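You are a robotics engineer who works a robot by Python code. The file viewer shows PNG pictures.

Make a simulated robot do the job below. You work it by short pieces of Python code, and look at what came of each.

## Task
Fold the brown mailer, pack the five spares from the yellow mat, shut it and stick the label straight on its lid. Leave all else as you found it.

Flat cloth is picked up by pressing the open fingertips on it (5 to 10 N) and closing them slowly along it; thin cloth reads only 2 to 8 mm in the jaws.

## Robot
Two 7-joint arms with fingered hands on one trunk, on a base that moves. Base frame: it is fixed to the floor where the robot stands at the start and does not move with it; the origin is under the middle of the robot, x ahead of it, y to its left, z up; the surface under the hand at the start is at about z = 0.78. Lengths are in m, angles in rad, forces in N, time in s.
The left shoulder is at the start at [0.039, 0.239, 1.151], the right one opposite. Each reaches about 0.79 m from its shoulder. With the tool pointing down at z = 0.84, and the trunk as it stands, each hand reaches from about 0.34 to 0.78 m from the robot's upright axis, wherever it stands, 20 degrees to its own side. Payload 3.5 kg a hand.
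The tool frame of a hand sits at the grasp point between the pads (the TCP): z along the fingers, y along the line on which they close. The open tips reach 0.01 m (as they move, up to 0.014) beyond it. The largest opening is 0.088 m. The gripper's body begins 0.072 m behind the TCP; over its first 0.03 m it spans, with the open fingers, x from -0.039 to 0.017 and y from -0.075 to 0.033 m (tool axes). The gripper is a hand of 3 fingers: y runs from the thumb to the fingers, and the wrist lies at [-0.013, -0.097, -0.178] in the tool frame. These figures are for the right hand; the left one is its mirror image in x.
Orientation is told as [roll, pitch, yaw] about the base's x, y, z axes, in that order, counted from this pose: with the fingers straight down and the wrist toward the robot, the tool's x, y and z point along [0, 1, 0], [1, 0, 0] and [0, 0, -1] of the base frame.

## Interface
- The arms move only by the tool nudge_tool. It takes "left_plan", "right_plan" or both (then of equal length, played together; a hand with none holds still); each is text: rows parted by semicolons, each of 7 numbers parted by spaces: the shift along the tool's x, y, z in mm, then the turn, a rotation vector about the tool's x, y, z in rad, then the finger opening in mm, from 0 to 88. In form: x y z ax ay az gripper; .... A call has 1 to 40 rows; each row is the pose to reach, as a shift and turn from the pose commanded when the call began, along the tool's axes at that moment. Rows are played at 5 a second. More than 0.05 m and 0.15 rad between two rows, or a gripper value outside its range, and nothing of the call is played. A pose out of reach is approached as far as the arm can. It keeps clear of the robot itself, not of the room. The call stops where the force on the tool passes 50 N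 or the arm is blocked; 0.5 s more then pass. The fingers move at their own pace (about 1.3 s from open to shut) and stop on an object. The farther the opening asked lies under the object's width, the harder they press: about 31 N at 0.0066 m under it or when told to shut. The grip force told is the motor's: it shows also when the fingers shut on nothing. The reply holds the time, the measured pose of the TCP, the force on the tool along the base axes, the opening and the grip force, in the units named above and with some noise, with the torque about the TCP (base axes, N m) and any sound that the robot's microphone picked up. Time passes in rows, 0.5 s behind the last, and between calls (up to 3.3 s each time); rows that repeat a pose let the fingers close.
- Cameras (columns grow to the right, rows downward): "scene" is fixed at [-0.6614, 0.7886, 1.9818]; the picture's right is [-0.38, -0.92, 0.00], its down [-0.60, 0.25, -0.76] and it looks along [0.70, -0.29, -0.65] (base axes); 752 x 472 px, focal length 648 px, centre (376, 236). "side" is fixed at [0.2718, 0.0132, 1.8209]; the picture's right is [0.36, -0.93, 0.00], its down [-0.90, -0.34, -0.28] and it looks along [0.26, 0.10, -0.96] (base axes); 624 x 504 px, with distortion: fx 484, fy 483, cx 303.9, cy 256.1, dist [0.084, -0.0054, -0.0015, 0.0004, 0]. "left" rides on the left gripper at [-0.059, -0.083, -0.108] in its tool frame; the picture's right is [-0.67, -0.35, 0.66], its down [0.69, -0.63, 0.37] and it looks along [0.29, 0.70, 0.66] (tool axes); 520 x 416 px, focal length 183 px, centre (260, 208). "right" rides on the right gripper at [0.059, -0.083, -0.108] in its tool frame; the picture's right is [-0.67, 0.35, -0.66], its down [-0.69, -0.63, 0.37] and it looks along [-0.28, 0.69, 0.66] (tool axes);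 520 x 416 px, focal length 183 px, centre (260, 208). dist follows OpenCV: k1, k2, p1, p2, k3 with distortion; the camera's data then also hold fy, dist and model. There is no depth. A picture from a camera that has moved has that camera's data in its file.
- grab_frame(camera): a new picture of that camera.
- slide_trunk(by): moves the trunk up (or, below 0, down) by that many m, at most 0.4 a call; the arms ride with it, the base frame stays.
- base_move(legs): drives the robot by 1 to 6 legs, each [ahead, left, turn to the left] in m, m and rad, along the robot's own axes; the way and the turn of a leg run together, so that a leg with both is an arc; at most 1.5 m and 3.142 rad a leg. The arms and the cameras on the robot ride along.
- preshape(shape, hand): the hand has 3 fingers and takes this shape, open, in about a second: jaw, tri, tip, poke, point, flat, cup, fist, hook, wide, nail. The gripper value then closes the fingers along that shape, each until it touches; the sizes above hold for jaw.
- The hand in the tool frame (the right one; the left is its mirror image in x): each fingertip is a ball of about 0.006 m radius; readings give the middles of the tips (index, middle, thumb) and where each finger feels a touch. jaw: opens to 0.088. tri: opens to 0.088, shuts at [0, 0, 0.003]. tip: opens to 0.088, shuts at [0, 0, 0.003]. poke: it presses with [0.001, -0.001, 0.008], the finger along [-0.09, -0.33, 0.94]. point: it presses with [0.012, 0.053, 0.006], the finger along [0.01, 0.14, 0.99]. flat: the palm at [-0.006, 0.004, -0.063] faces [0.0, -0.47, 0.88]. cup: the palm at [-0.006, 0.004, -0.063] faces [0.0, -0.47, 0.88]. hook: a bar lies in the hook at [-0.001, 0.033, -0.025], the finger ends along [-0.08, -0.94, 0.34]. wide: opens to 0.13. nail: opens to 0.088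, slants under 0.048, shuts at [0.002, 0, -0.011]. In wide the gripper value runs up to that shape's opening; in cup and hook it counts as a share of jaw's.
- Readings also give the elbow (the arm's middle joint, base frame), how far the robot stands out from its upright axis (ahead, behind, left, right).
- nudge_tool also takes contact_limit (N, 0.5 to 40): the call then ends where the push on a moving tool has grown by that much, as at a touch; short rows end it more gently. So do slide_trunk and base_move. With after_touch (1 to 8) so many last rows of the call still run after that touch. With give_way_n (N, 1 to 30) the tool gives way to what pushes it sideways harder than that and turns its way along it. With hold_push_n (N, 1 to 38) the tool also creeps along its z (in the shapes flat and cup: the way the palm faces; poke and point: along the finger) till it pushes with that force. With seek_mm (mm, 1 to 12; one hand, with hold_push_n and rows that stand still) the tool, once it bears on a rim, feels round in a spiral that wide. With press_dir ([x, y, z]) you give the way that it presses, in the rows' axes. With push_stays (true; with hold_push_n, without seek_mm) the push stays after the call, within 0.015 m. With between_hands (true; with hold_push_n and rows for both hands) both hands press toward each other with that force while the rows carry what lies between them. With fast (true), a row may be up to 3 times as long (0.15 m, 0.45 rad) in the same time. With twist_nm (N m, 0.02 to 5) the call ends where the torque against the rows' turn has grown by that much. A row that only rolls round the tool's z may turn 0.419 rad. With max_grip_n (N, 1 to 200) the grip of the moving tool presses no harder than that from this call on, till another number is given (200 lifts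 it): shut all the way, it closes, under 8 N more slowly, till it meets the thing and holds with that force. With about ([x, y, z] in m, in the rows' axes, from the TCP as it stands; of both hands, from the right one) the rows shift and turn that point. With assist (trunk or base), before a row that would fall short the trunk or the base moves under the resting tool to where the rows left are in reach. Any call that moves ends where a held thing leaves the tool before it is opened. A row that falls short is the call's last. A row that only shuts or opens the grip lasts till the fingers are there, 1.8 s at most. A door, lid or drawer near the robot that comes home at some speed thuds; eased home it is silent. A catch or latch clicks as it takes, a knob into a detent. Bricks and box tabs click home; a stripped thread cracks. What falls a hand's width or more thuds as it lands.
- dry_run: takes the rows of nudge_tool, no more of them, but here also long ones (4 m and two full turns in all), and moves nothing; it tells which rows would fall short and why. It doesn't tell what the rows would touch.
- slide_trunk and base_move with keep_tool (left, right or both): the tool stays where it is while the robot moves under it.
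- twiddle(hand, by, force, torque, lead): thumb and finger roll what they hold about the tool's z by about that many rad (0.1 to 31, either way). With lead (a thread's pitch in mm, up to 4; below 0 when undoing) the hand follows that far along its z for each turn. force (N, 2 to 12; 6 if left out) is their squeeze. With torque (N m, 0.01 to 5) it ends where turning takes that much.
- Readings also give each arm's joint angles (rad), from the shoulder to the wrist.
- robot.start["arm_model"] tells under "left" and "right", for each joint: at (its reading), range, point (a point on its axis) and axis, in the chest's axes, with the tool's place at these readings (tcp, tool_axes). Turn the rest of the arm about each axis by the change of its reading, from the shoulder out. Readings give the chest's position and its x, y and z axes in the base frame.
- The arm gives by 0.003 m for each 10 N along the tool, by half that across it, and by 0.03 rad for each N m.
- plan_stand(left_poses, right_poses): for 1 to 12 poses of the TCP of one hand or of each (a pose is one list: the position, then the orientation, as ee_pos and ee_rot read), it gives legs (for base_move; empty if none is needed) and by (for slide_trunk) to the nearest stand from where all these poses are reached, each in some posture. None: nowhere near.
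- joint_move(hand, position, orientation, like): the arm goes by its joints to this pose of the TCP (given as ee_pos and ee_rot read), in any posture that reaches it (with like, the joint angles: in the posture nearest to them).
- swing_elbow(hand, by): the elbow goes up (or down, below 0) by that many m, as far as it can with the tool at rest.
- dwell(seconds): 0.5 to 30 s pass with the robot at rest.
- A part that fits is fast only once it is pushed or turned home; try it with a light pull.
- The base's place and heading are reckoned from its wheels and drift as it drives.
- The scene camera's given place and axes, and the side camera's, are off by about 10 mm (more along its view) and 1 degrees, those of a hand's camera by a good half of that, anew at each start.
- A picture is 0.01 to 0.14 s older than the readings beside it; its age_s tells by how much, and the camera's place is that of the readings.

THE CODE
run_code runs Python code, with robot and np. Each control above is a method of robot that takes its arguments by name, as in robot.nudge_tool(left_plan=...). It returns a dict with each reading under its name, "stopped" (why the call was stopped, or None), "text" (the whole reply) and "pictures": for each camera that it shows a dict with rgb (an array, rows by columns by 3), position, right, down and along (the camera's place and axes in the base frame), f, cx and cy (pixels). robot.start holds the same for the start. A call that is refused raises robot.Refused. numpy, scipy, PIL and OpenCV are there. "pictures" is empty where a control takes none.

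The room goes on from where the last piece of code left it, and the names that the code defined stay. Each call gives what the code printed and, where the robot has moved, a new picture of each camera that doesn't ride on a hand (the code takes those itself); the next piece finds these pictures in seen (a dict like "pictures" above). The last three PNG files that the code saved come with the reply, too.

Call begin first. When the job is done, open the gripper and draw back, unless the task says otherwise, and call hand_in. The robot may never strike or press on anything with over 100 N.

Request:
begin()

```text
The code runs in /workdir/runs/start0.
time_s: 0.0
left_ee_pos: [0.3137, 0.4645, 0.9275]
left_ee_rot: [-0.002, 0.002, -0.002]
left_wrist_force: [-0.2, -0.2, -0.1]
left_wrist_torque: [0.0, 0.01, 0.04]
left_gripper_width: 0.0877
left_grasp_force: 0.0
left_shape: jaw
left_fingertips: [[-0.0053, 0.0488, 0.0023], [0.0088, 0.0501, 0.003], [0.0004, -0.0502, 0.0013]]
left_joint angles: [-0.78, 1.23, 0.768, 2.278, 1.522, -1.096, 0.614]
left_elbow: [-0.0692, 0.5217, 1.1147]
right_ee_pos: [0.4643, 0.0481, 0.898]
right_ee_rot: [-0.002, 0.001, 0.0]
right_wrist_force: [-0.2, 0.0, -0.1]
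right_wrist_torque: [-0.01, -0.02, 0.01]
right_gripper_width: 0.0874
right_grasp_force: 0.1
right_shape: jaw
right_fingertips: [[0.0058, 0.0491, 0.0026], [-0.0094, 0.0502, 0.003], [-0.0007, -0.0501, 0.0012]]
right_joint angles: [2.011, 0.403, -1.895, 1.822, -2.466, 1.337, -1.447]
right_elbow: [0.3628, -0.2008, 1.2445]
trunk travel left (down, up): [-0.225, 0.23]
robot x, y, heading: [-0.0012, 0.0001, -0.002]
stands out: [0.529, 0.23, 0.584, 0.296]
chest position: [0.0161, 0.0026, 1.1479]
chest axes: [[0.9899, -0.0003, -0.1418], [0.0, 1.0, -0.0019], [0.1418, 0.0019, 0.9899]]
at 0 s; pictures: scene, side
```

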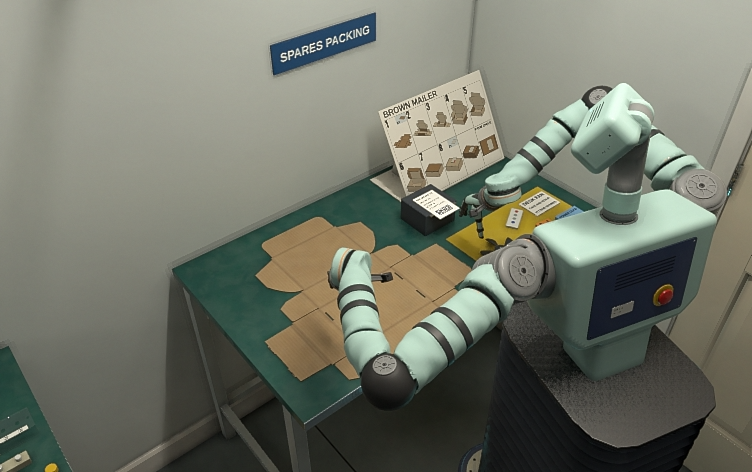

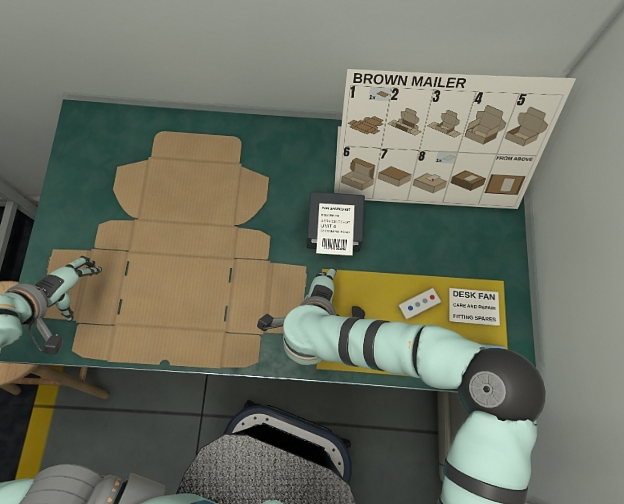

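```python
import numpy as np, cv2, os
from PIL import Image
print(os.getcwd())
print(robot.start.keys())
print(robot.start['arm_model'])
P={}
for c in ['scene','side','left','right']:
    r=robot.grab_frame(camera=c)
    P[c]=r['pictures'][c]
    print(c,{k:v for k,v in P[c].items() if k!='rgb'})
def save(name,a,s=1,box=None):
    if box: a=a[box[1]:box[3],box[0]:box[2]]
    a=cv2.resize(a,None,fx=s,fy=s,interpolation=cv2.INTER_CUBIC)
    Image.fromarray(a).save(name)
save('a.png',P['side']['rgb'],5,(330,60,585,220))
save('b.png',P['left']['rgb'],2)
save('c.png',P['right']['rgb'],2)
```

```text
/workdir/runs/start0
dict_keys(['stopped', 'text', 'time_s', 'left_ee_pos', 'left_ee_rot', 'left_wrist_force', 'left_wrist_torque', 'left_gripper_width', 'left_grasp_force', 'left_shape', 'left_fingertips', 'left_joint angles', 'left_elbow', 'right_ee_pos', 'right_ee_rot', 'right_wrist_force', 'right_wrist_torque', 'right_gripper_width', 'right_grasp_force', 'right_shape', 'right_fingertips', 'right_joint angles', 'right_elbow', 'trunk travel left (down, up)', 'robot x, y, heading', 'stands out', 'chest position', 'chest axes', 'pictures', 'arm_model'])
{'left': {'at': [-0.77964, 1.22976, 0.76707, 2.27765, 1.52175, -1.09624, 0.61488], 'range': [[-1.15192, 2.96706], [-0.40143, 2.56563], [-2.56563, 2.56563], [0.03491, 2.51327], [-2.86234, 2.86234], [-2.86234, 2.86234], [-3.00197, 3.00197]], 'point': [[0.0375, 0.1708, 0.0013], [0.0234, 0.2365, 0.0069], [-0.0145, 0.3171, -0.0084], [-0.0771, 0.5174, -0.0434], [0.0184, 0.5219, -0.0353], [0.2049, 0.4728, -0.0111], [0.244, 0.473, -0.0499]], 'axis': [[0.0009, -0.9548, -0.2973], [0.7124, 0.2092, -0.6698], [0.4204, -0.8916, 0.1686], [0.0899, -0.144, -0.9855], [-0.9596, 0.2525, -0.1245], [-0.7069, -0.7073, -0.0043], [-0.7098, -0.0021, 0.7045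]], 'slides': [False, False, False, False, False, False, False], 'tcp': [0.3262, 0.4606, -0.1733], 'tool_axes': [[-0.0001, 1.0, 0.0029], [0.9897, -0.0003, 0.1429], [0.1429, 0.0029, -0.9897]]}, 'right': {'at': [2.01097, 0.40352, -1.89508, 1.82282, -2.46632, 1.33692, -1.44618], 'range': [[-1.15192, 2.96706], [-0.40143, 2.56563], [-2.56563, 2.56563], [0.03491, 2.51327], [-2.86234, 2.86234], [-2.86234, 2.86234], [-3.00197, 3.00197]], 'point': [[0.0376, -0.1752, 0.0006], [0.0555, -0.2342, 0.0277], [0.1367, -0.2319, 0.0672], [0.3327, -0.2024, 0.1446], [0.3589, -0.1229, 0.0977], [0.3577, 0.0318, -0.0199], [0.3967, 0.032, -0.0587]], 'axis': [[-0.0003, -0.9559, 0.2937], [0.4279, -0.2656, -0.8639], [0.899, 0.026, 0.4373], [-0.3757, 0.5589, 0.7392], [-0.0062, 0.7961, -0.6051], [-0.2508, -0.1051, -0.9623], [0.7093, 0.0023, -0.7049]], 'slides': [False, False, False, False, False, False, False], 'tcp': [0.4789, 0.045, -0.1821], 'tool_axes': [[-0.0005, 1.0, 0.0027], [0.9898, 0.0002, 0.1423], [0.1423, 0.0028, -0.9898]]}}
scene {'position': array([-0.6614,  0.7886,  1.9818]), 'right': array([-0.3835, -0.9235,  0.    ]), 'down': array([-0.6015,  0.2498, -0.7588]), 'along': array([ 0.7008, -0.291 , -0.6513]), 'f': 648.4, 'cx': 376.0, 'cy': 236.0, 'age_s': 0.04}
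side {'position': array([0.2718, 0.0132, 1.8209]), 'right': array([ 0.3584, -0.9336,  0.    ]), 'down': array([-0.8955, -0.3437, -0.2827]), 'along': array([ 0.2639,  0.1013, -0.9592]), 'f': 484.0, 'cx': 303.9, 'cy': 256.1, 'fy': 483.0, 'dist': array([ 0.084 , -0.0054, -0.0015,  0.0004,  0.    ]), 'model': 'radial', 'age_s': 0.024}
left {'position': array([0.2333, 0.4062, 1.0345]), 'right': array([-0.3488, -0.6711, -0.6542]), 'down': array([-0.6302,  0.6846, -0.3662]), 'along': array([ 0.6936,  0.2845, -0.6617]), 'f': 183.1, 'cx': 260.0, 'cy': 208.0, 'age_s': 0.034}
right {'position': array([0.381 , 0.108 , 1.0057]), 'right': array([ 0.3508, -0.6692,  0.6551]), 'down': array([-0.6288, -0.6867, -0.3647]), 'along': array([ 0.6939, -0.284 , -0.6617]), 'f': 183.1, 'cx': 260.0, 'cy': 208.0, 'age_s': 0.044}
at 0 s; pictures: a.png, b.png, c.png
```

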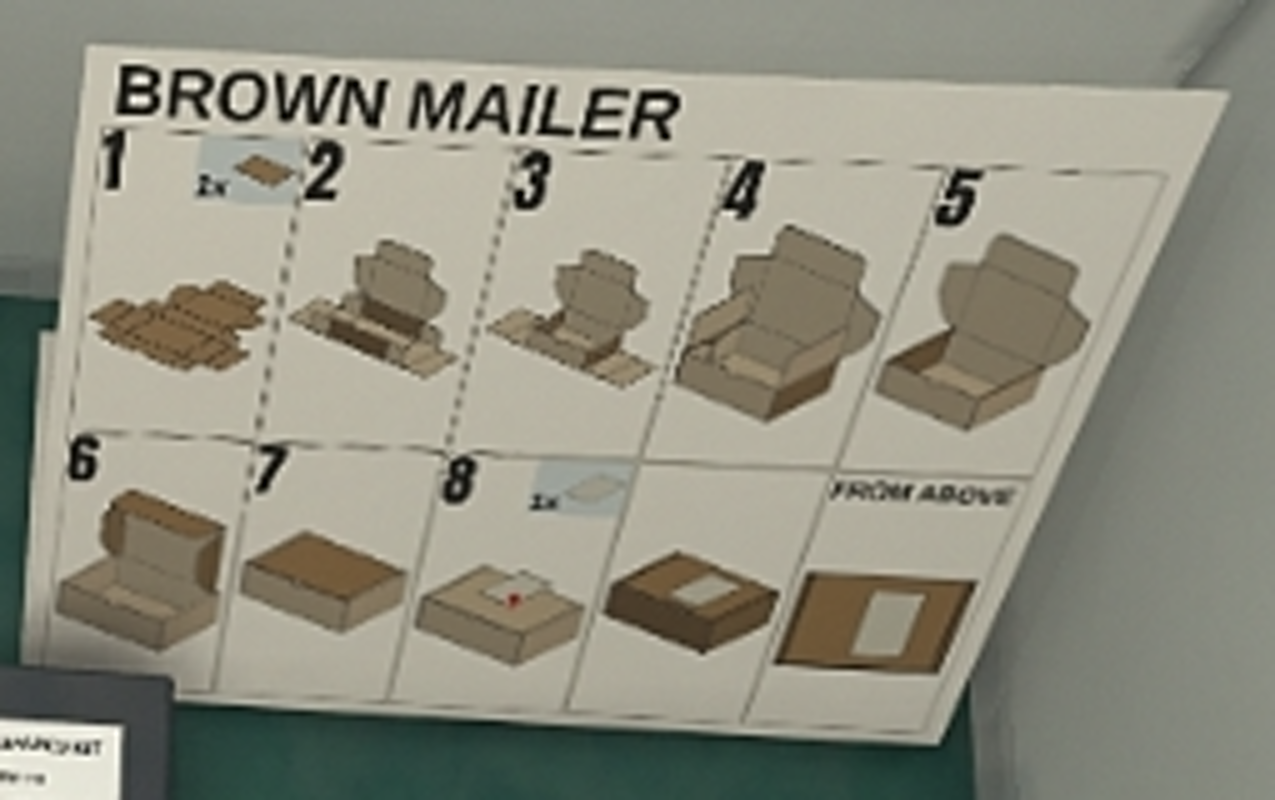

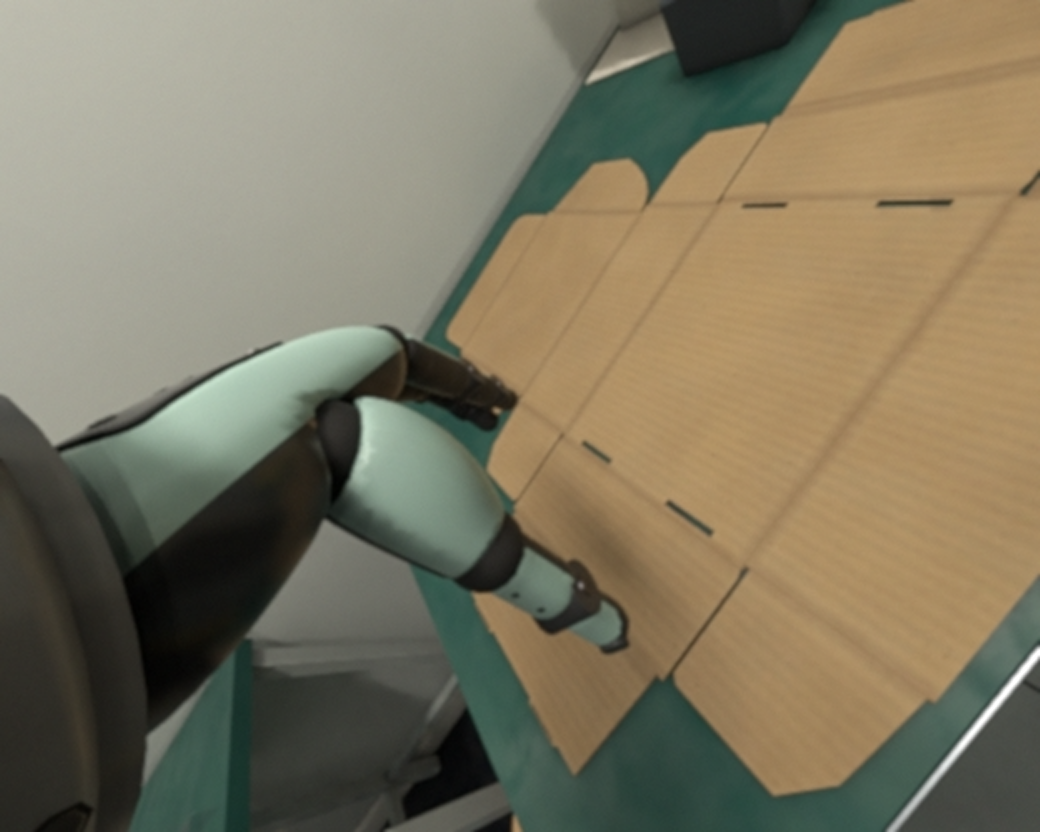

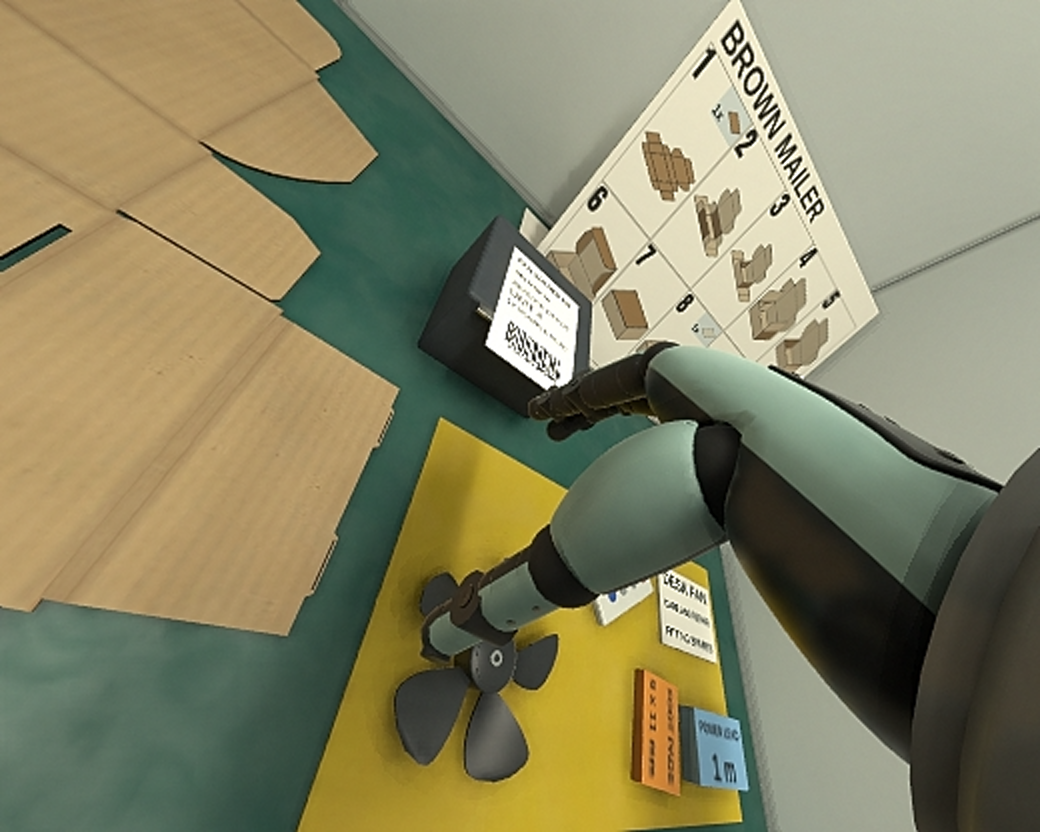

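```python
from scipy.spatial.transform import Rotation as Rot
np.set_printoptions(precision=4,suppress=True,linewidth=160)
def proj(cam,pts):
    pts=np.atleast_2d(np.array(pts,float))
    d=pts-cam['position']
    x=d@cam['right'];y=d@cam['down'];z=d@cam['along']
    x=x/z;y=y/z
    if 'dist' in cam:
        k1,k2,p1,p2,k3=cam['dist'];r2=x*x+y*y
        f=1+k1*r2+k2*r2*r2+k3*r2**3
        x,y=x*f+2*p1*x*y+p2*(r2+2*x*x), y*f+p1*(r2+2*y*y)+2*p2*x*y
    u=cam['cx']+cam['f']*x; v=cam['cy']+cam.get('fy',cam['f'])*y
    u=np.where(z>0.005,u,-1e4);v=np.where(z>0.005,v,-1e4)
    return np.stack([u,v],1)
def ray(cam,uv):
    u,v=uv
    if 'dist' in cam:
        K=np.array([[cam['f'],0,cam['cx']],[0,cam.get('fy',cam['f']),cam['cy']],[0,0,1]])
        x,y=cv2.undistortPoints(np.array([[[u,v]]],float),K,np.array(cam['dist']))[0,0]
    else:
        x=(u-cam['cx'])/cam['f'];y=(v-cam['cy'])/cam['f']
    d=cam['right']*x+cam['down']*y+cam['along']
    return d/np.linalg.norm(d)
def onz(cam,uv,z):
    d=ray(cam,uv);t=(z-cam['position'][2])/d[2]
    return cam['position']+t*d
def tri(obs):
    A=np.zeros((3,3));b=np.zeros(3)
    for cam,uv in obs:
        d=ray(cam,uv);M=np.eye(3)-np.outer(d,d);A+=M;b+=M@cam['position']
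    p=np.linalg.solve(A,b)
    return p,[np.round(proj(c,p)[0]-uv,1) for c,uv in obs]
def ortho(cam,z,xr,yr,res=0.001,grid=0.05,name=None):
    xs=np.arange(xr[1],xr[0],-res);ys=np.arange(yr[1],yr[0],-res)
    X,Y=np.meshgrid(xs,ys,indexing='ij')
    uv=proj(cam,np.stack([X.ravel(),Y.ravel(),np.full(X.size,z)],1)).astype(np.float32)
    im=cv2.remap(cam['rgb'],uv[:,0].reshape(X.shape),uv[:,1].reshape(X.shape),cv2.INTER_CUBIC)
    if grid:
        for x in np.arange(np.ceil(xr[0]/grid)*grid,xr[1],grid):
            r=int(round((xr[1]-x)/res));cv2.putText(im,'%.2f'%x,(0,r-2),0,0.4,(255,255,0),1)
            for y in np.arange(np.ceil(yr[0]/grid)*grid,yr[1],grid):
                c=int(round((yr[1]-y)/res));cv2.drawMarker(im,(c,r),(0,255,255),cv2.MARKER_CROSS,5,1)
        for y in np.arange(np.ceil(yr[0]/grid)*grid,yr[1],grid):
            c=int(round((yr[1]-y)/res));cv2.putText(im,'%.2f'%y,(c-14,12),0,0.4,(255,255,0),1)
    if name: Image.fromarray(im).save(name)
    return im
ortho(P['side'],0.78,(0.15,0.95),(-0.45,0.7),0.001,name='a.png')
ortho(P['scene'],0.78,(0.15,0.95),(-0.45,0.7),0.001,name='b.png')
save('c.png',P['scene']['rgb'],5,(360,60,600,270))
```

```text
at 0 s; pictures: a.png, b.png, c.png
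```

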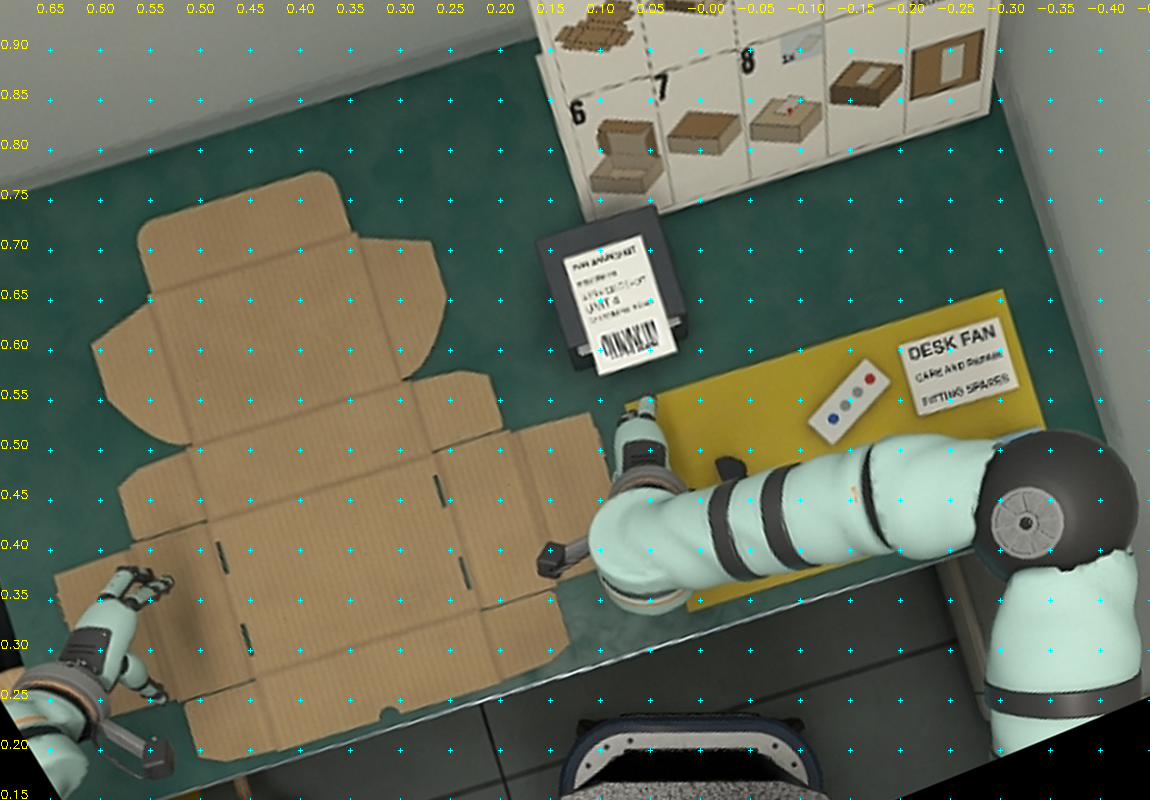

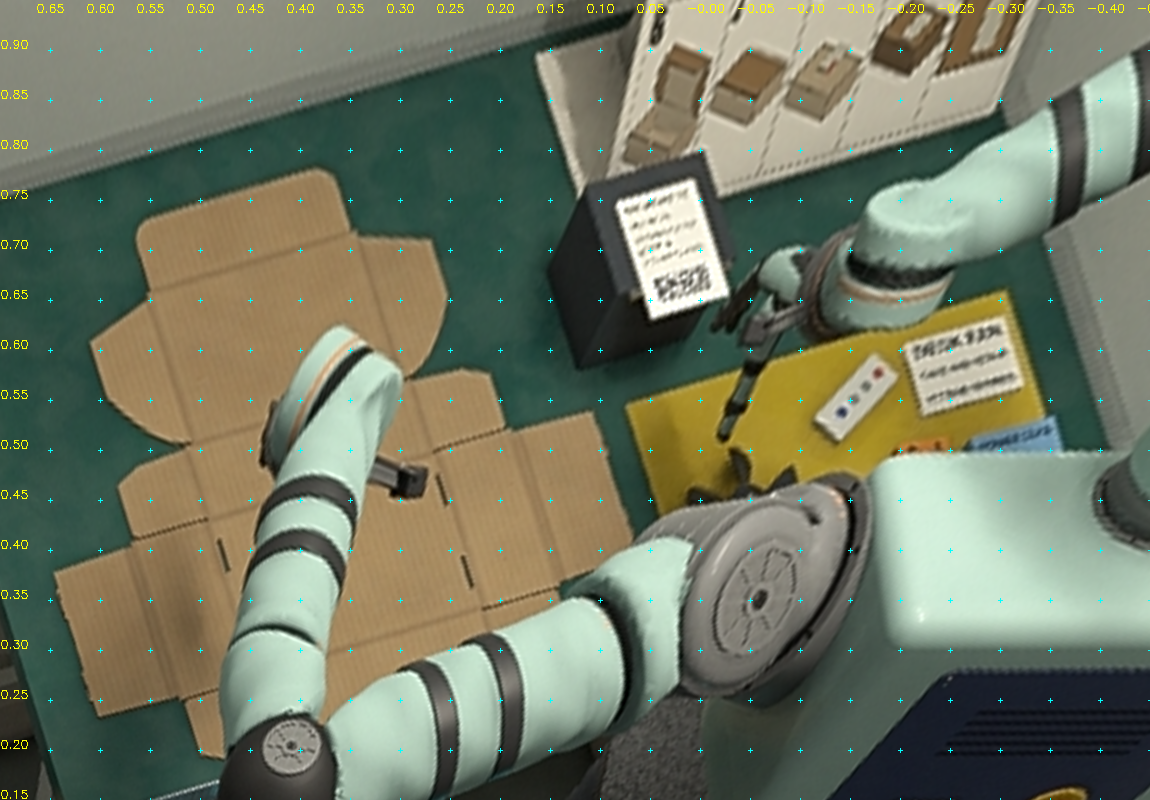

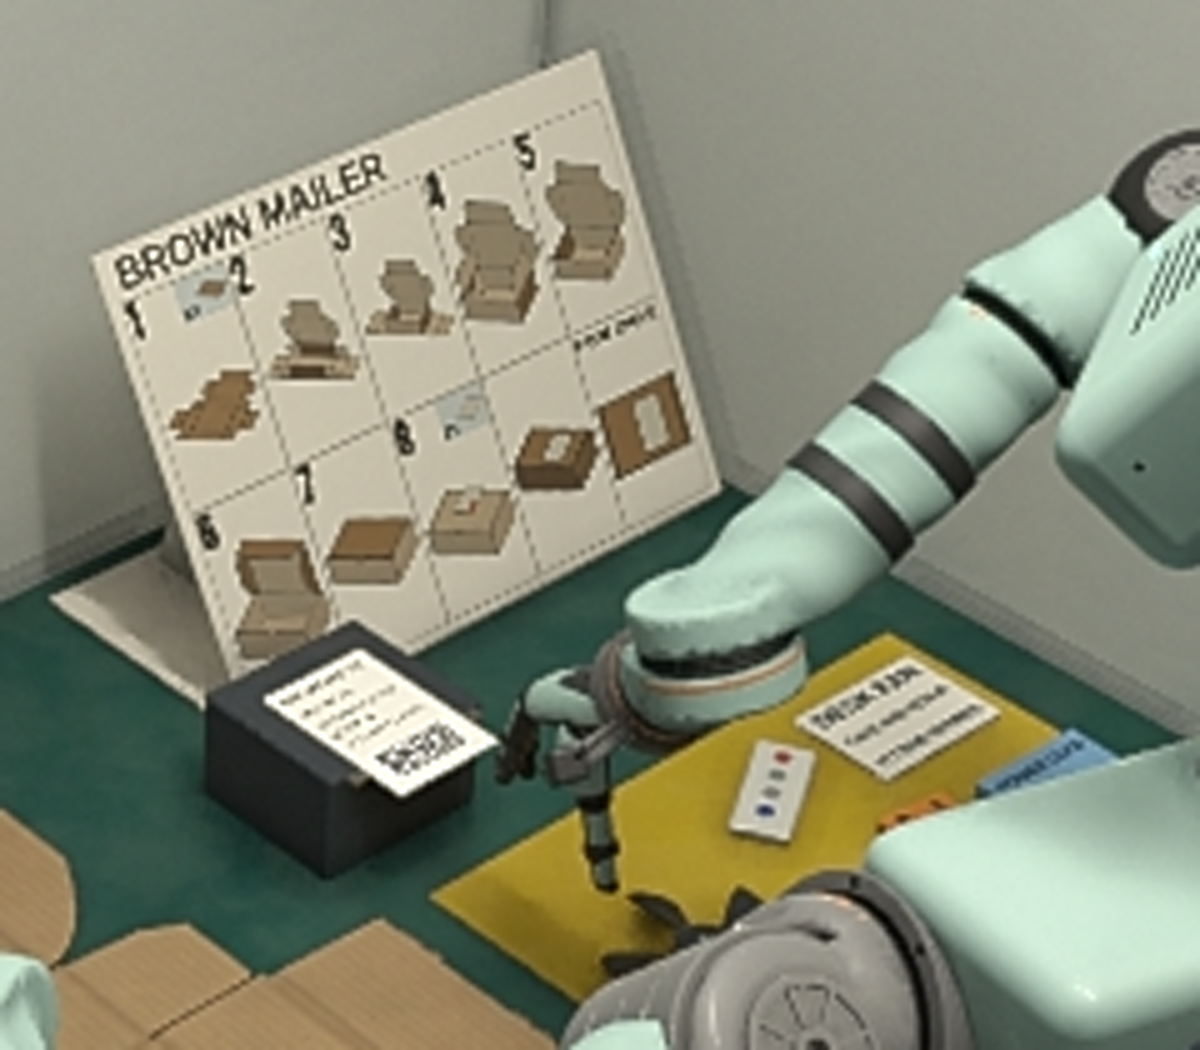

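```python
from scipy.spatial.transform import Slerp
R0=np.array([[0,1,0],[1,0,0],[0,0,-1]],float).T
def rpy2R(r): return Rot.from_euler('xyz',r).as_matrix()@R0
def R2rpy(R): return Rot.from_matrix(R@R0.T).as_euler('xyz')
S={}
def upd(r):
    for k,v in r.items():
        if k not in('pictures','text'): S[k]=v
    S['text']=r['text']
    return r
upd(robot.start)
G={'left':88,'right':88}
def pose(h): return np.array(S[h+'_ee_pos'],float),rpy2R(S[h+'_ee_rot'])
def interp(p0,Ra,p1,Rb,n):
    sl=Slerp([0,1],Rot.from_matrix([Ra,Rb]))
    return [(p0+(p1-p0)*t,sl(t).as_matrix()) for t in np.arange(1,n+1)/n]
def nsteps(p0,Ra,p1,Rb,step,astep):
    return max(1,int(np.ceil(max(np.linalg.norm(p1-p0)/step,np.linalg.norm(Rot.from_matrix(Ra.T@Rb).as_rotvec())/astep)-1e-9)))
def rows(h,path,start=None):
    p0,Ra=start if start is not None else pose(h)
    out=[]
    for p,R,g in path:
        d=Ra.T@(p-p0)*1000;rv=Rot.from_matrix(Ra.T@R).as_rotvec()
        out.append('%.2f %.2f %.2f %.4f %.4f %.4f %.1f'%(*d,*rv,g))
    return '; '.join(out)
def brief(r,hands=('left','right')):
    for h in hands:
        print(h,'pos',r[h+'_ee_pos'],'rot',r[h+'_ee_rot'],'F',r[h+'_wrist_force'],'w',r[h+'_gripper_width'],'gf',r[h+'_grasp_force'])
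    if r['stopped']: print('STOPPED',r['stopped'])
p,R=pose('right')
path=[(q,Q,88) for q,Q in interp(p,R,p+np.array([0,0,0.12]),R,4)]
r=upd(robot.nudge_tool(right_plan=rows('right',path)))
print(r['text']); print(r['pictures'].keys())
c=robot.grab_frame(camera='right')['pictures']['right']
save('a.png',c['rgb'],2)
```

```text
time_s: 1.9
left_ee_pos: [0.3132, 0.4648, 0.9278]
left_ee_rot: [-0.002, 0.002, -0.002]
left_wrist_force: [-0.2, 0.2, 0.9]
left_wrist_torque: [0.0, 0.03, -0.02]
left_gripper_width: 0.0877
left_grasp_force: 0.1
left_shape: jaw
left_fingertips: [[-0.0053, 0.0488, 0.0023], [0.0088, 0.0501, 0.003], [0.0004, -0.0502, 0.0013]]
left_joint angles: [-0.78, 1.23, 0.77, 2.276, 1.525, -1.096, 0.613]
left_elbow: [-0.0682, 0.5185, 1.1122]
right_ee_pos: [0.4637, 0.0473, 1.0185]
right_ee_rot: [-0.002, 0.001, 0.0]
right_wrist_force: [0.0, 0.0, 0.2]
right_wrist_torque: [0.0, -0.01, -0.01]
right_gripper_width: 0.0875
right_grasp_force: 0.1
right_shape: jaw
right_fingertips: [[0.0058, 0.0491, 0.0026], [-0.0094, 0.0502, 0.003], [-0.0007, -0.0501, 0.0012]]
right_joint angles: [2.227, 0.555, -1.773, 1.868, -2.199, 1.391, -1.67]
right_elbow: [0.3333, -0.2258, 1.319]
right joints allow a turn about the tool's z of: [1.396, -1.047]
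trunk travel left (down, up): [-0.225, 0.23]
robot x, y, heading: [-0.0012, 0.0001, -0.002]
stands out: [0.528, 0.23, 0.584, 0.301]
chest position: [0.0158, 0.0024, 1.1479]
chest axes: [[0.9899, -0.0003, -0.1415], [0.0, 1.0, -0.0018], [0.1415, 0.0017, 0.9899]]
dict_keys([])
at 2 s; pictures: scene, side, a.png
```

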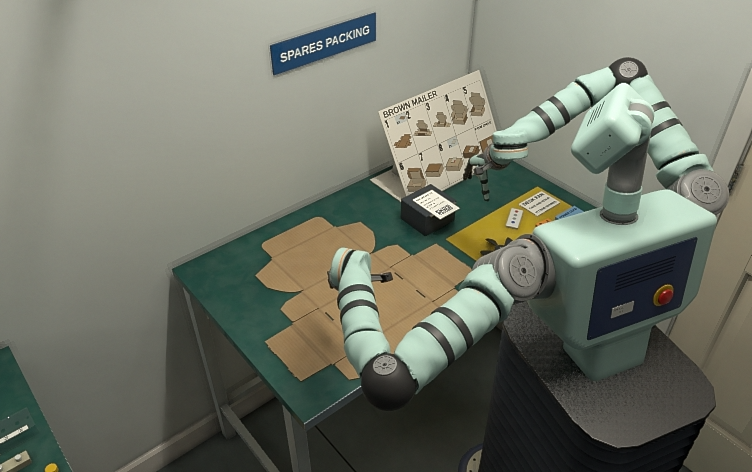

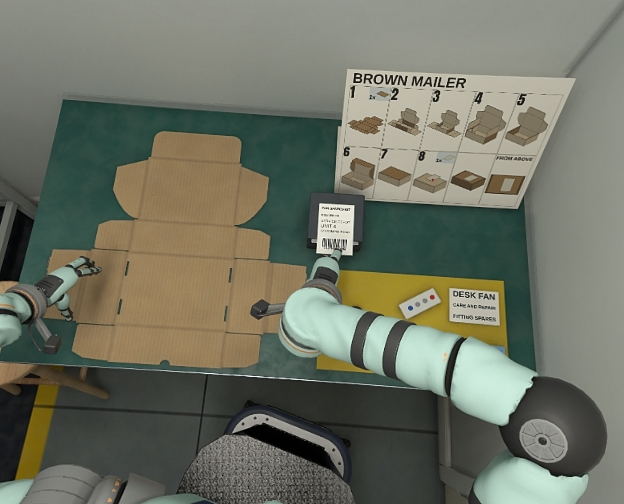

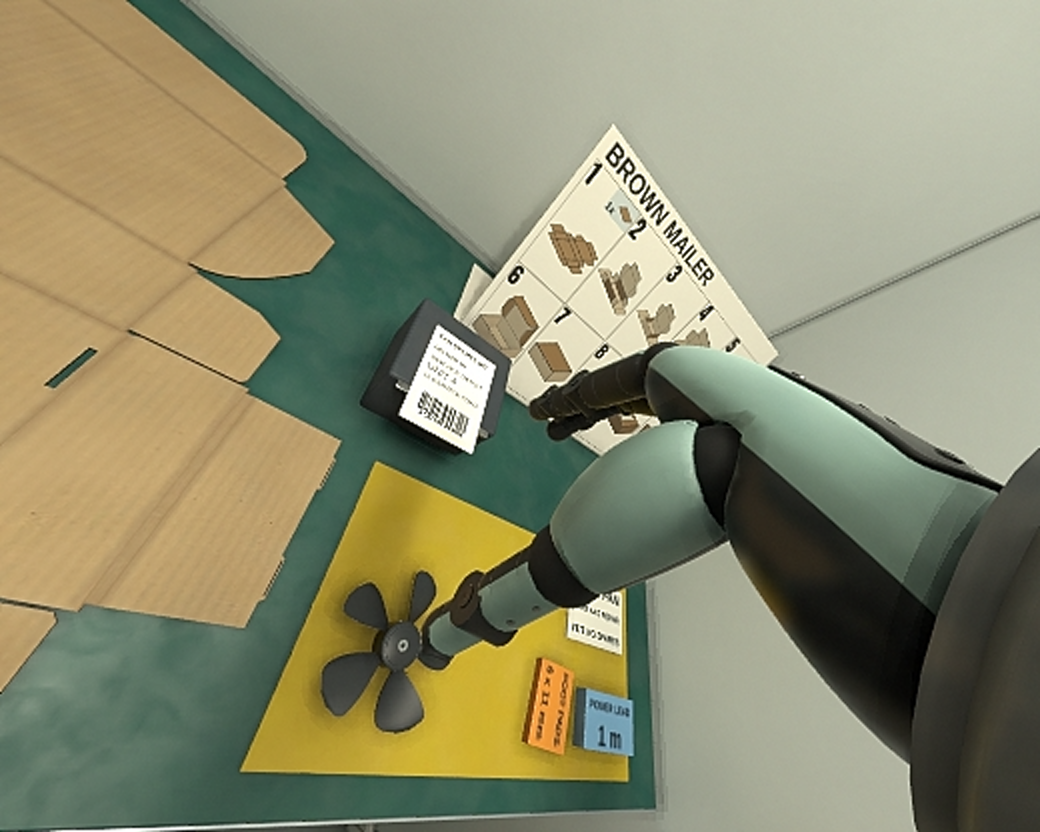

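```python
sd=seen['side'];sc=seen['scene']
print('stool leg',onz(sd,(107,395),0.0), onz(sd,(30,375),0.45))
print('robot base front',onz(sd,(290,415),0.25),onz(sd,(350,440),0.25),onz(sd,(230,425),0.25))
print('table legs',onz(sc,(297,425),0.76),onz(sc,(172,270),0.78),onz(sc,(305,427),0.78),onz(sd,(440,395),0.7))
save('a.png',sd['rgb'],3,(0,300,420,504))
save('b.png',sd['rgb'],4,(30,110,330,390))
```

```text
stool leg [0.0398 0.674  0.    ] [0.074  0.7243 0.45  ]
robot base front [0.2139 0.0367 0.25  ] [ 0.2133 -0.1578  0.25  ] [0.1228 0.1966 0.25  ]
table legs [0.1399 0.6406 0.76  ] [0.7123 0.8106 0.78  ] [0.1156 0.6288 0.78  ] [ 0.3892 -0.2624  0.7   ]
at 2 s; pictures: a.png, b.png
```

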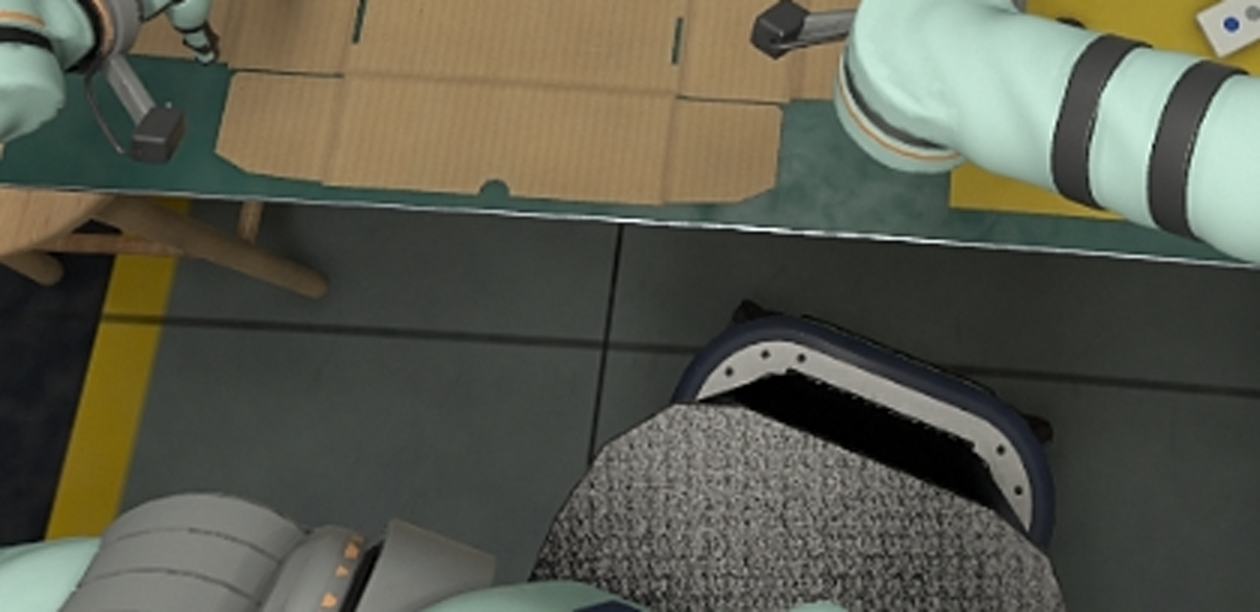

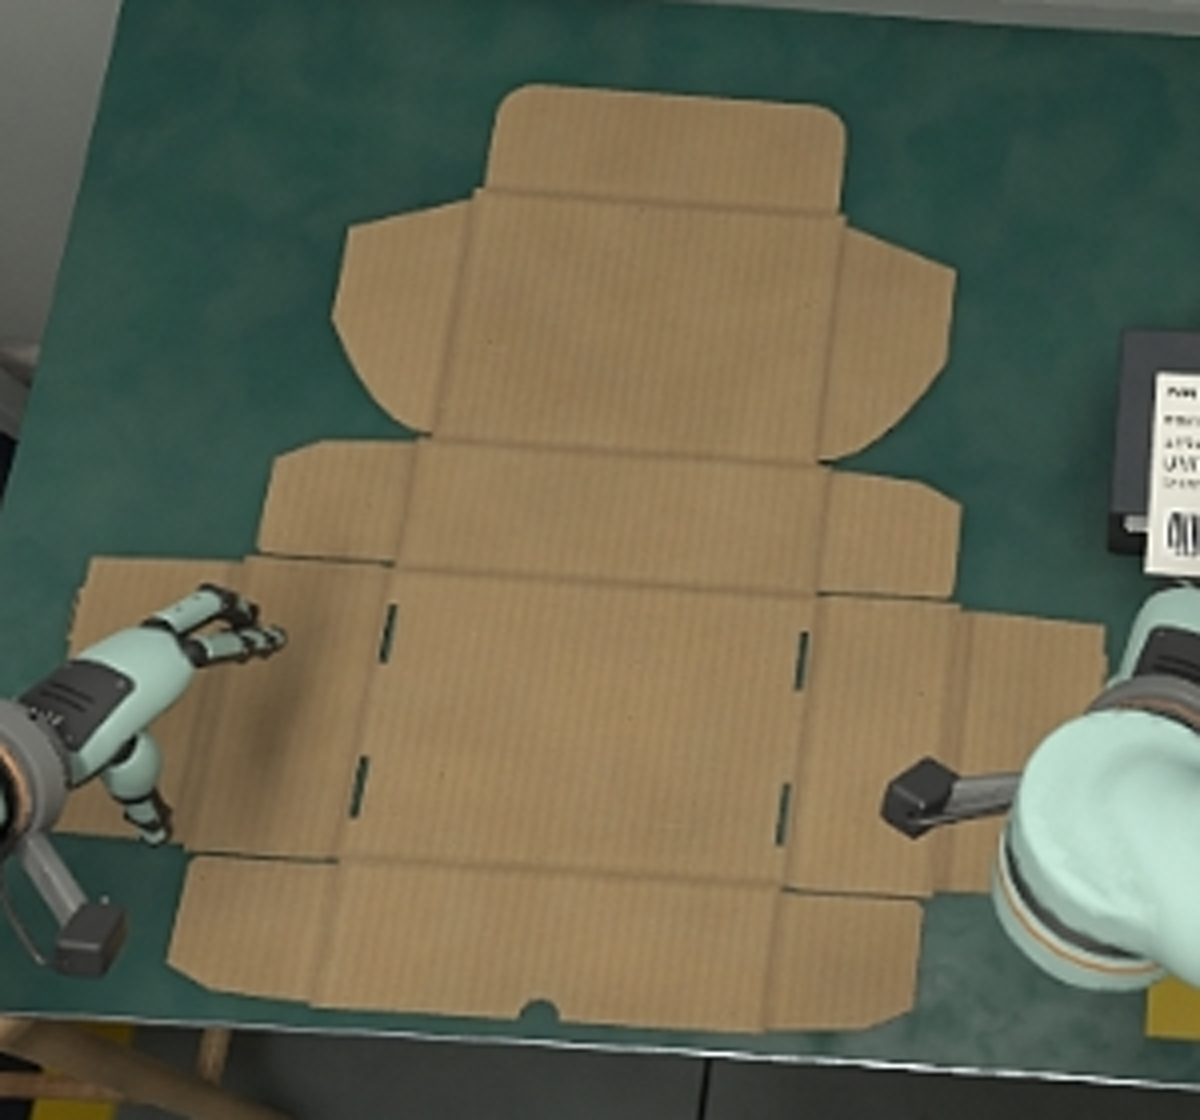

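```python
rc=c
def sp(u,v): return (360+u/5,60+v/5)
def sdp(u,v): return (330+u/5,60+v/5)
print('card TL',tri([(P['side'],sdp(87,45)),(P['scene'],sp(93,260)),(rc,(613/2,124/2))]))
print('card TR',tri([(P['side'],sdp(1228,93)),(P['scene'],sp(596,50)),(rc,(777/2,356/2))]))
print('card BR',tri([(P['side'],sdp(940,745)),(P['scene'],sp(722,488))]))
print('label FL',tri([(P['side'],(316.5,253)),(P['scene'],sp(403,797)),(rc,(398/2,416/2))]))
print('label FR',tri([(P['side'],(352,254.5)),(P['scene'],sp(500,742)),(rc,(473/2,453/2))]))
print('label BL',tri([(P['side'],(319.5,203.5)),(P['scene'],sp(263,696)),(rc,(438/2,326/2))]))
print('label BR',tri([(P['side'],(354.5,205)),(P['scene'],sp(360,648)),(rc,(495/2,367/2))]))
```

```text
card TL (array([0.8524, 0.1474, 1.0461]), [array([1.2, 0.2]), array([ 1.5, -2. ]), array([-4.1, -1.1])])
card TR (array([ 0.9647, -0.244 ,  1.0475]), [array([0.8, 2.7]), array([ 1.2, -0.8]), array([-1.5, -2.3])])
card BR (array([ 0.8333, -0.2901,  0.7836]), [array([0.3, 0.4]), array([-0.4, -0.1])])
label FL (array([0.5557, 0.09  , 0.8513]), [array([ 1.8, -0. ]), array([-0.1, -1.1]), array([-3.5,  0.1])])
label FR (array([0.5761, 0.0191, 0.8566]), [array([1.8, 0.7]), array([-0.1, -1.8]), array([-3.8, -0. ])])
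label BL (array([0.6617, 0.1234, 0.8569]), [array([ 1.6, -0.7]), array([ 0.8, -1.1]), array([-3.7, -0.5])])
label BR (array([0.6826, 0.0518, 0.8574]), [array([1.5, 0.3]), array([ 0.7, -1.4]), array([-3.1, -0.7])])
at 2 s; pictures: none, as the robot has not moved
```

```python
def mkpath(h,wps,step=0.03,astep=0.1,g=None,start=None):
    p,R=start if start is not None else pose(h)
    g0=G[h] if g is None else g
    path=[]
    for w in wps:
        q=np.array(w[0],float) if w[0] is not None else p
        Q=w[1] if w[1] is not None else R
        if len(w)>2 and w[2] is not None: g0=w[2]
        n=nsteps(p,R,q,Q,step,astep)
        path+=[(a,b,g0) for a,b in interp(p,R,q,Q,n)]
        p,R=q,Q
    return path
def sounds(r):
    for l in r['text'].split('\n'):
        k=l.split(':')[0]
        if not any(k.startswith(a) for a in('time_s','left_','right_','trunk travel','robot x','stands out','chest','right joints allow','left joints allow')): print('   >>',l)
def go(h,wps,step=0.03,astep=0.1,g=None,quiet=False,start=None,**kw):
    path=mkpath(h,wps,step,astep,g,start)
    r=None
    while path:
        seg,path=path[:40],path[40:]
        r=upd(robot.nudge_tool(**{h+'_plan':rows(h,seg,start)},**kw)); G[h]=seg[-1][2]; start=None
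        sounds(r)
        if r['stopped']: break
    if not quiet: brief(r,[h])
    return r
def dry(h,wps,step=0.05,astep=0.15):
    path=mkpath(h,wps,step,astep)
    if len(path)>40: path=mkpath(h,wps,1,3)
    r=robot.dry_run(**{h+'_plan':rows(h,path)})
    return r['text']
def grab(c): return robot.grab_frame(camera=c)['pictures'][c]
Rt=rpy2R([0,-0.45,0.2])
print(dry('right',[([0.72,-0.10,1.0],Rt)]))
```

```text
every row is in reach
right fingertips at the last pose, as now bent (base frame): [[0.763, -0.086, 1.02], [0.767, -0.1, 1.02], [0.676, -0.109, 0.978]]
at 2 s; pictures: scene, side
```

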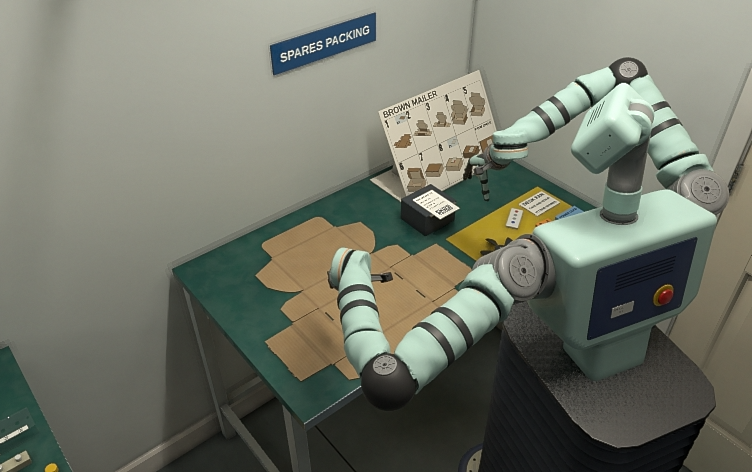

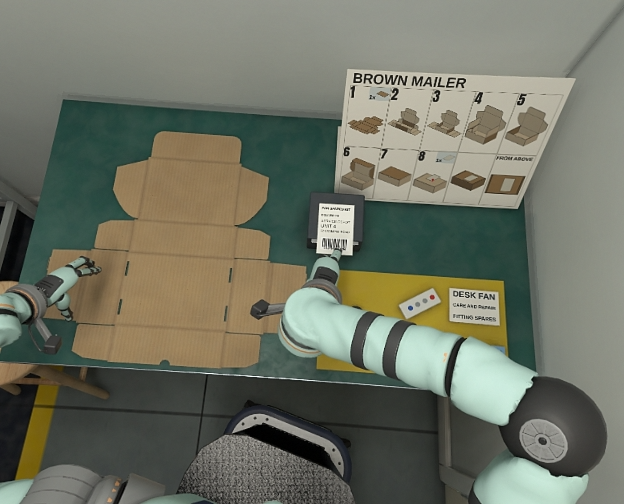

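```python
r=go('right',[([0.70,-0.08,1.02],Rt),([0.755,-0.10,0.97],Rt)])
rc2=grab('right')
def planeview(cam,o,ex,ey,w,h,res,name=None):
    U,V=np.meshgrid(np.arange(0,w,res),np.arange(0,h,res))
    pts=o+U.reshape(-1,1)*ex+V.reshape(-1,1)*ey
    uv=proj(cam,pts).astype(np.float32)
    im=cv2.remap(cam['rgb'],uv[:,0].reshape(U.shape),uv[:,1].reshape(U.shape),cv2.INTER_CUBIC)
    if name: Image.fromarray(im).save(name)
    return im
TL=np.array([0.8524,0.1474,1.0461]);TR=np.array([0.9647,-0.244,1.0475]);BR=np.array([0.8333,-0.2901,0.7836])
ex=(TR-TL)/np.linalg.norm(TR-TL);ey=(BR-TR)/np.linalg.norm(BR-TR)
planeview(rc2,TL-0.01*ex-0.01*ey,ex,ey,0.44,0.32,0.00035,'a.png');
save('b.png',rc2['rgb'],2)
```

```text
right pos [0.7558, -0.101, 0.9689] rot [0.002, -0.452, 0.2] F [0.2, 0.3, 0.8] w 0.0877 gf 0.1
at 5 s; pictures: scene, side, a.png, b.png
```

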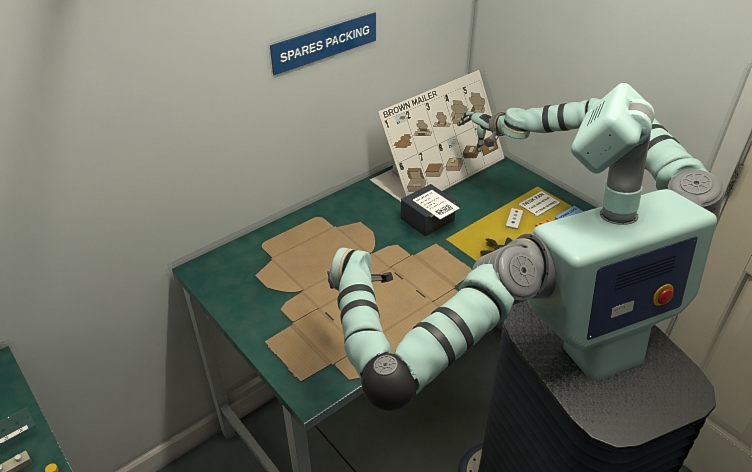

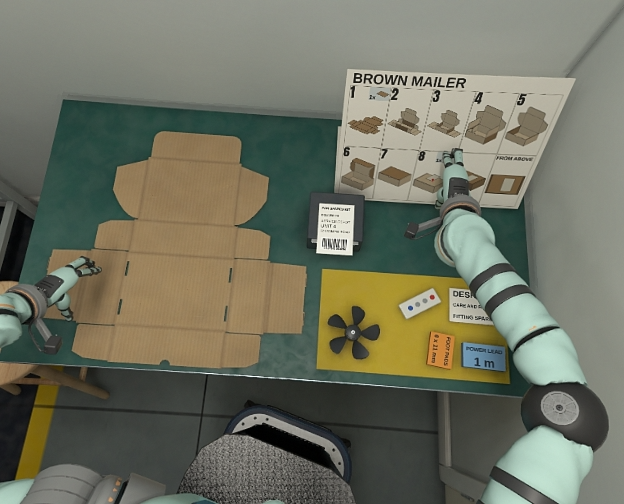

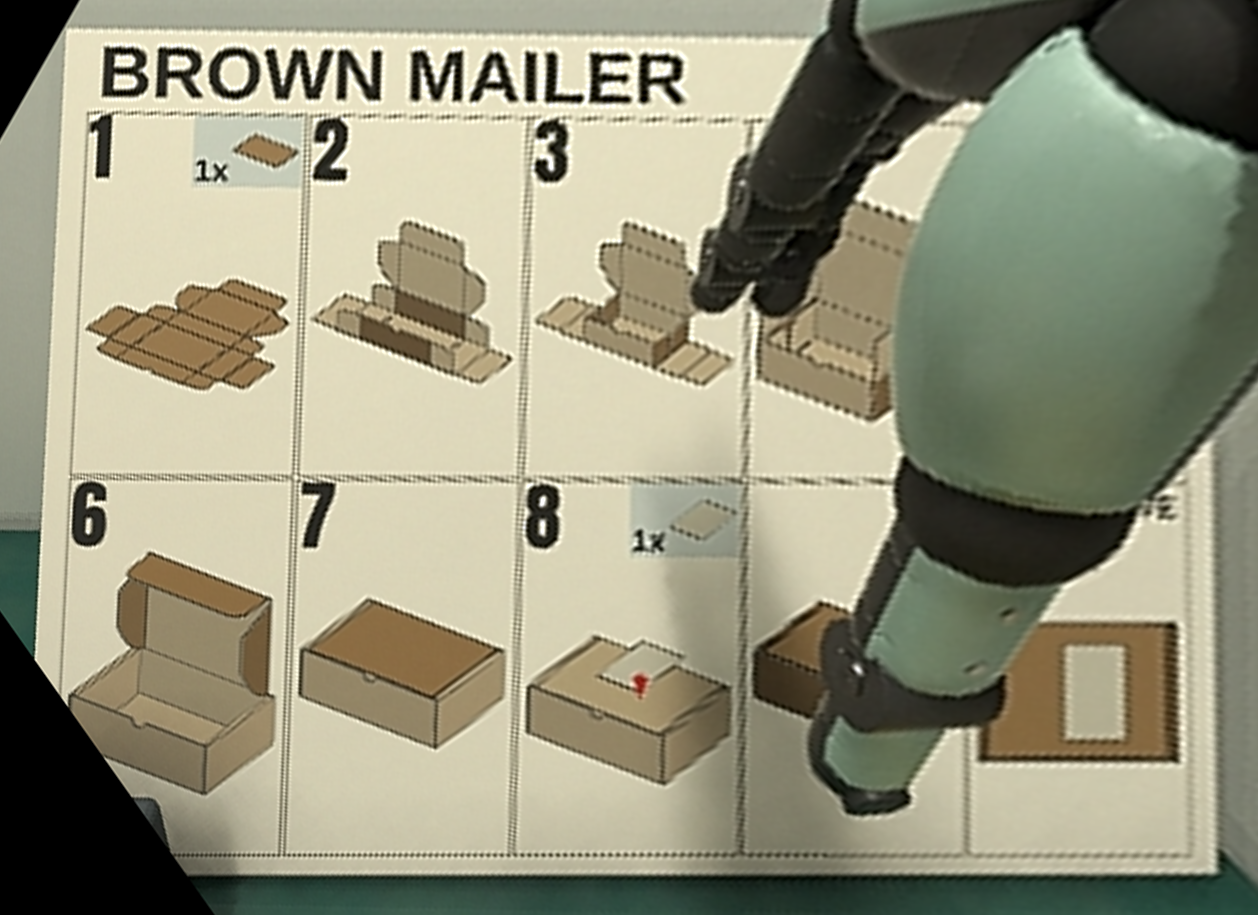

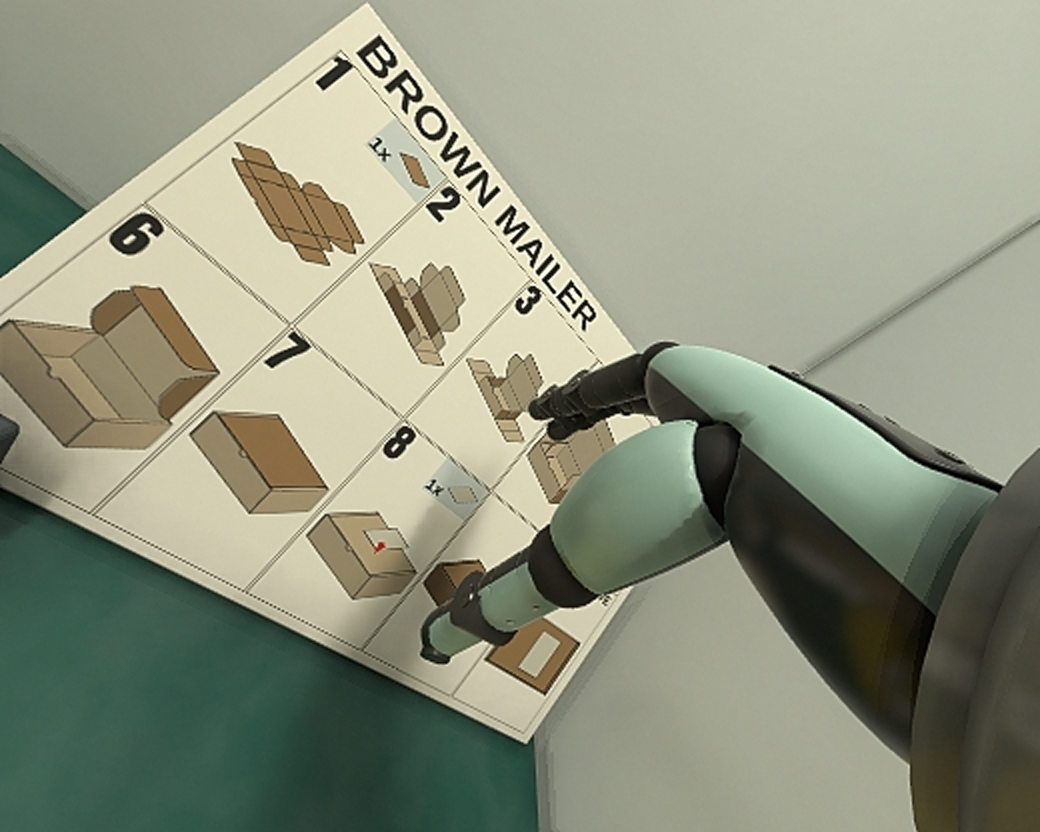

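```python
Rt2=rpy2R([0,-0.3,0.1])
r=go('right',[([0.76,-0.19,0.92],Rt2,0)])
robot.dwell(seconds=1)
rc3=grab('right')
planeview(rc3,TL+0.2*ex-0.01*ey,ex,ey,0.24,0.32,0.0003,'a.png');
sd=grab('side')
planeview(sd,TL+0.2*ex-0.01*ey,ex,ey,0.24,0.32,0.0003,'b.png');
planeview(P['side'],TL+0.2*ex-0.01*ey,ex,ey,0.24,0.32,0.0003,'b.png');
```

```text
right pos [0.762, -0.1897, 0.9232] rot [0.004, -0.296, 0.099] F [-0.4, -0.7, 0.1] w 0.0504 gf 0.1
at 8 s; pictures: scene, side, a.png, b.png
```

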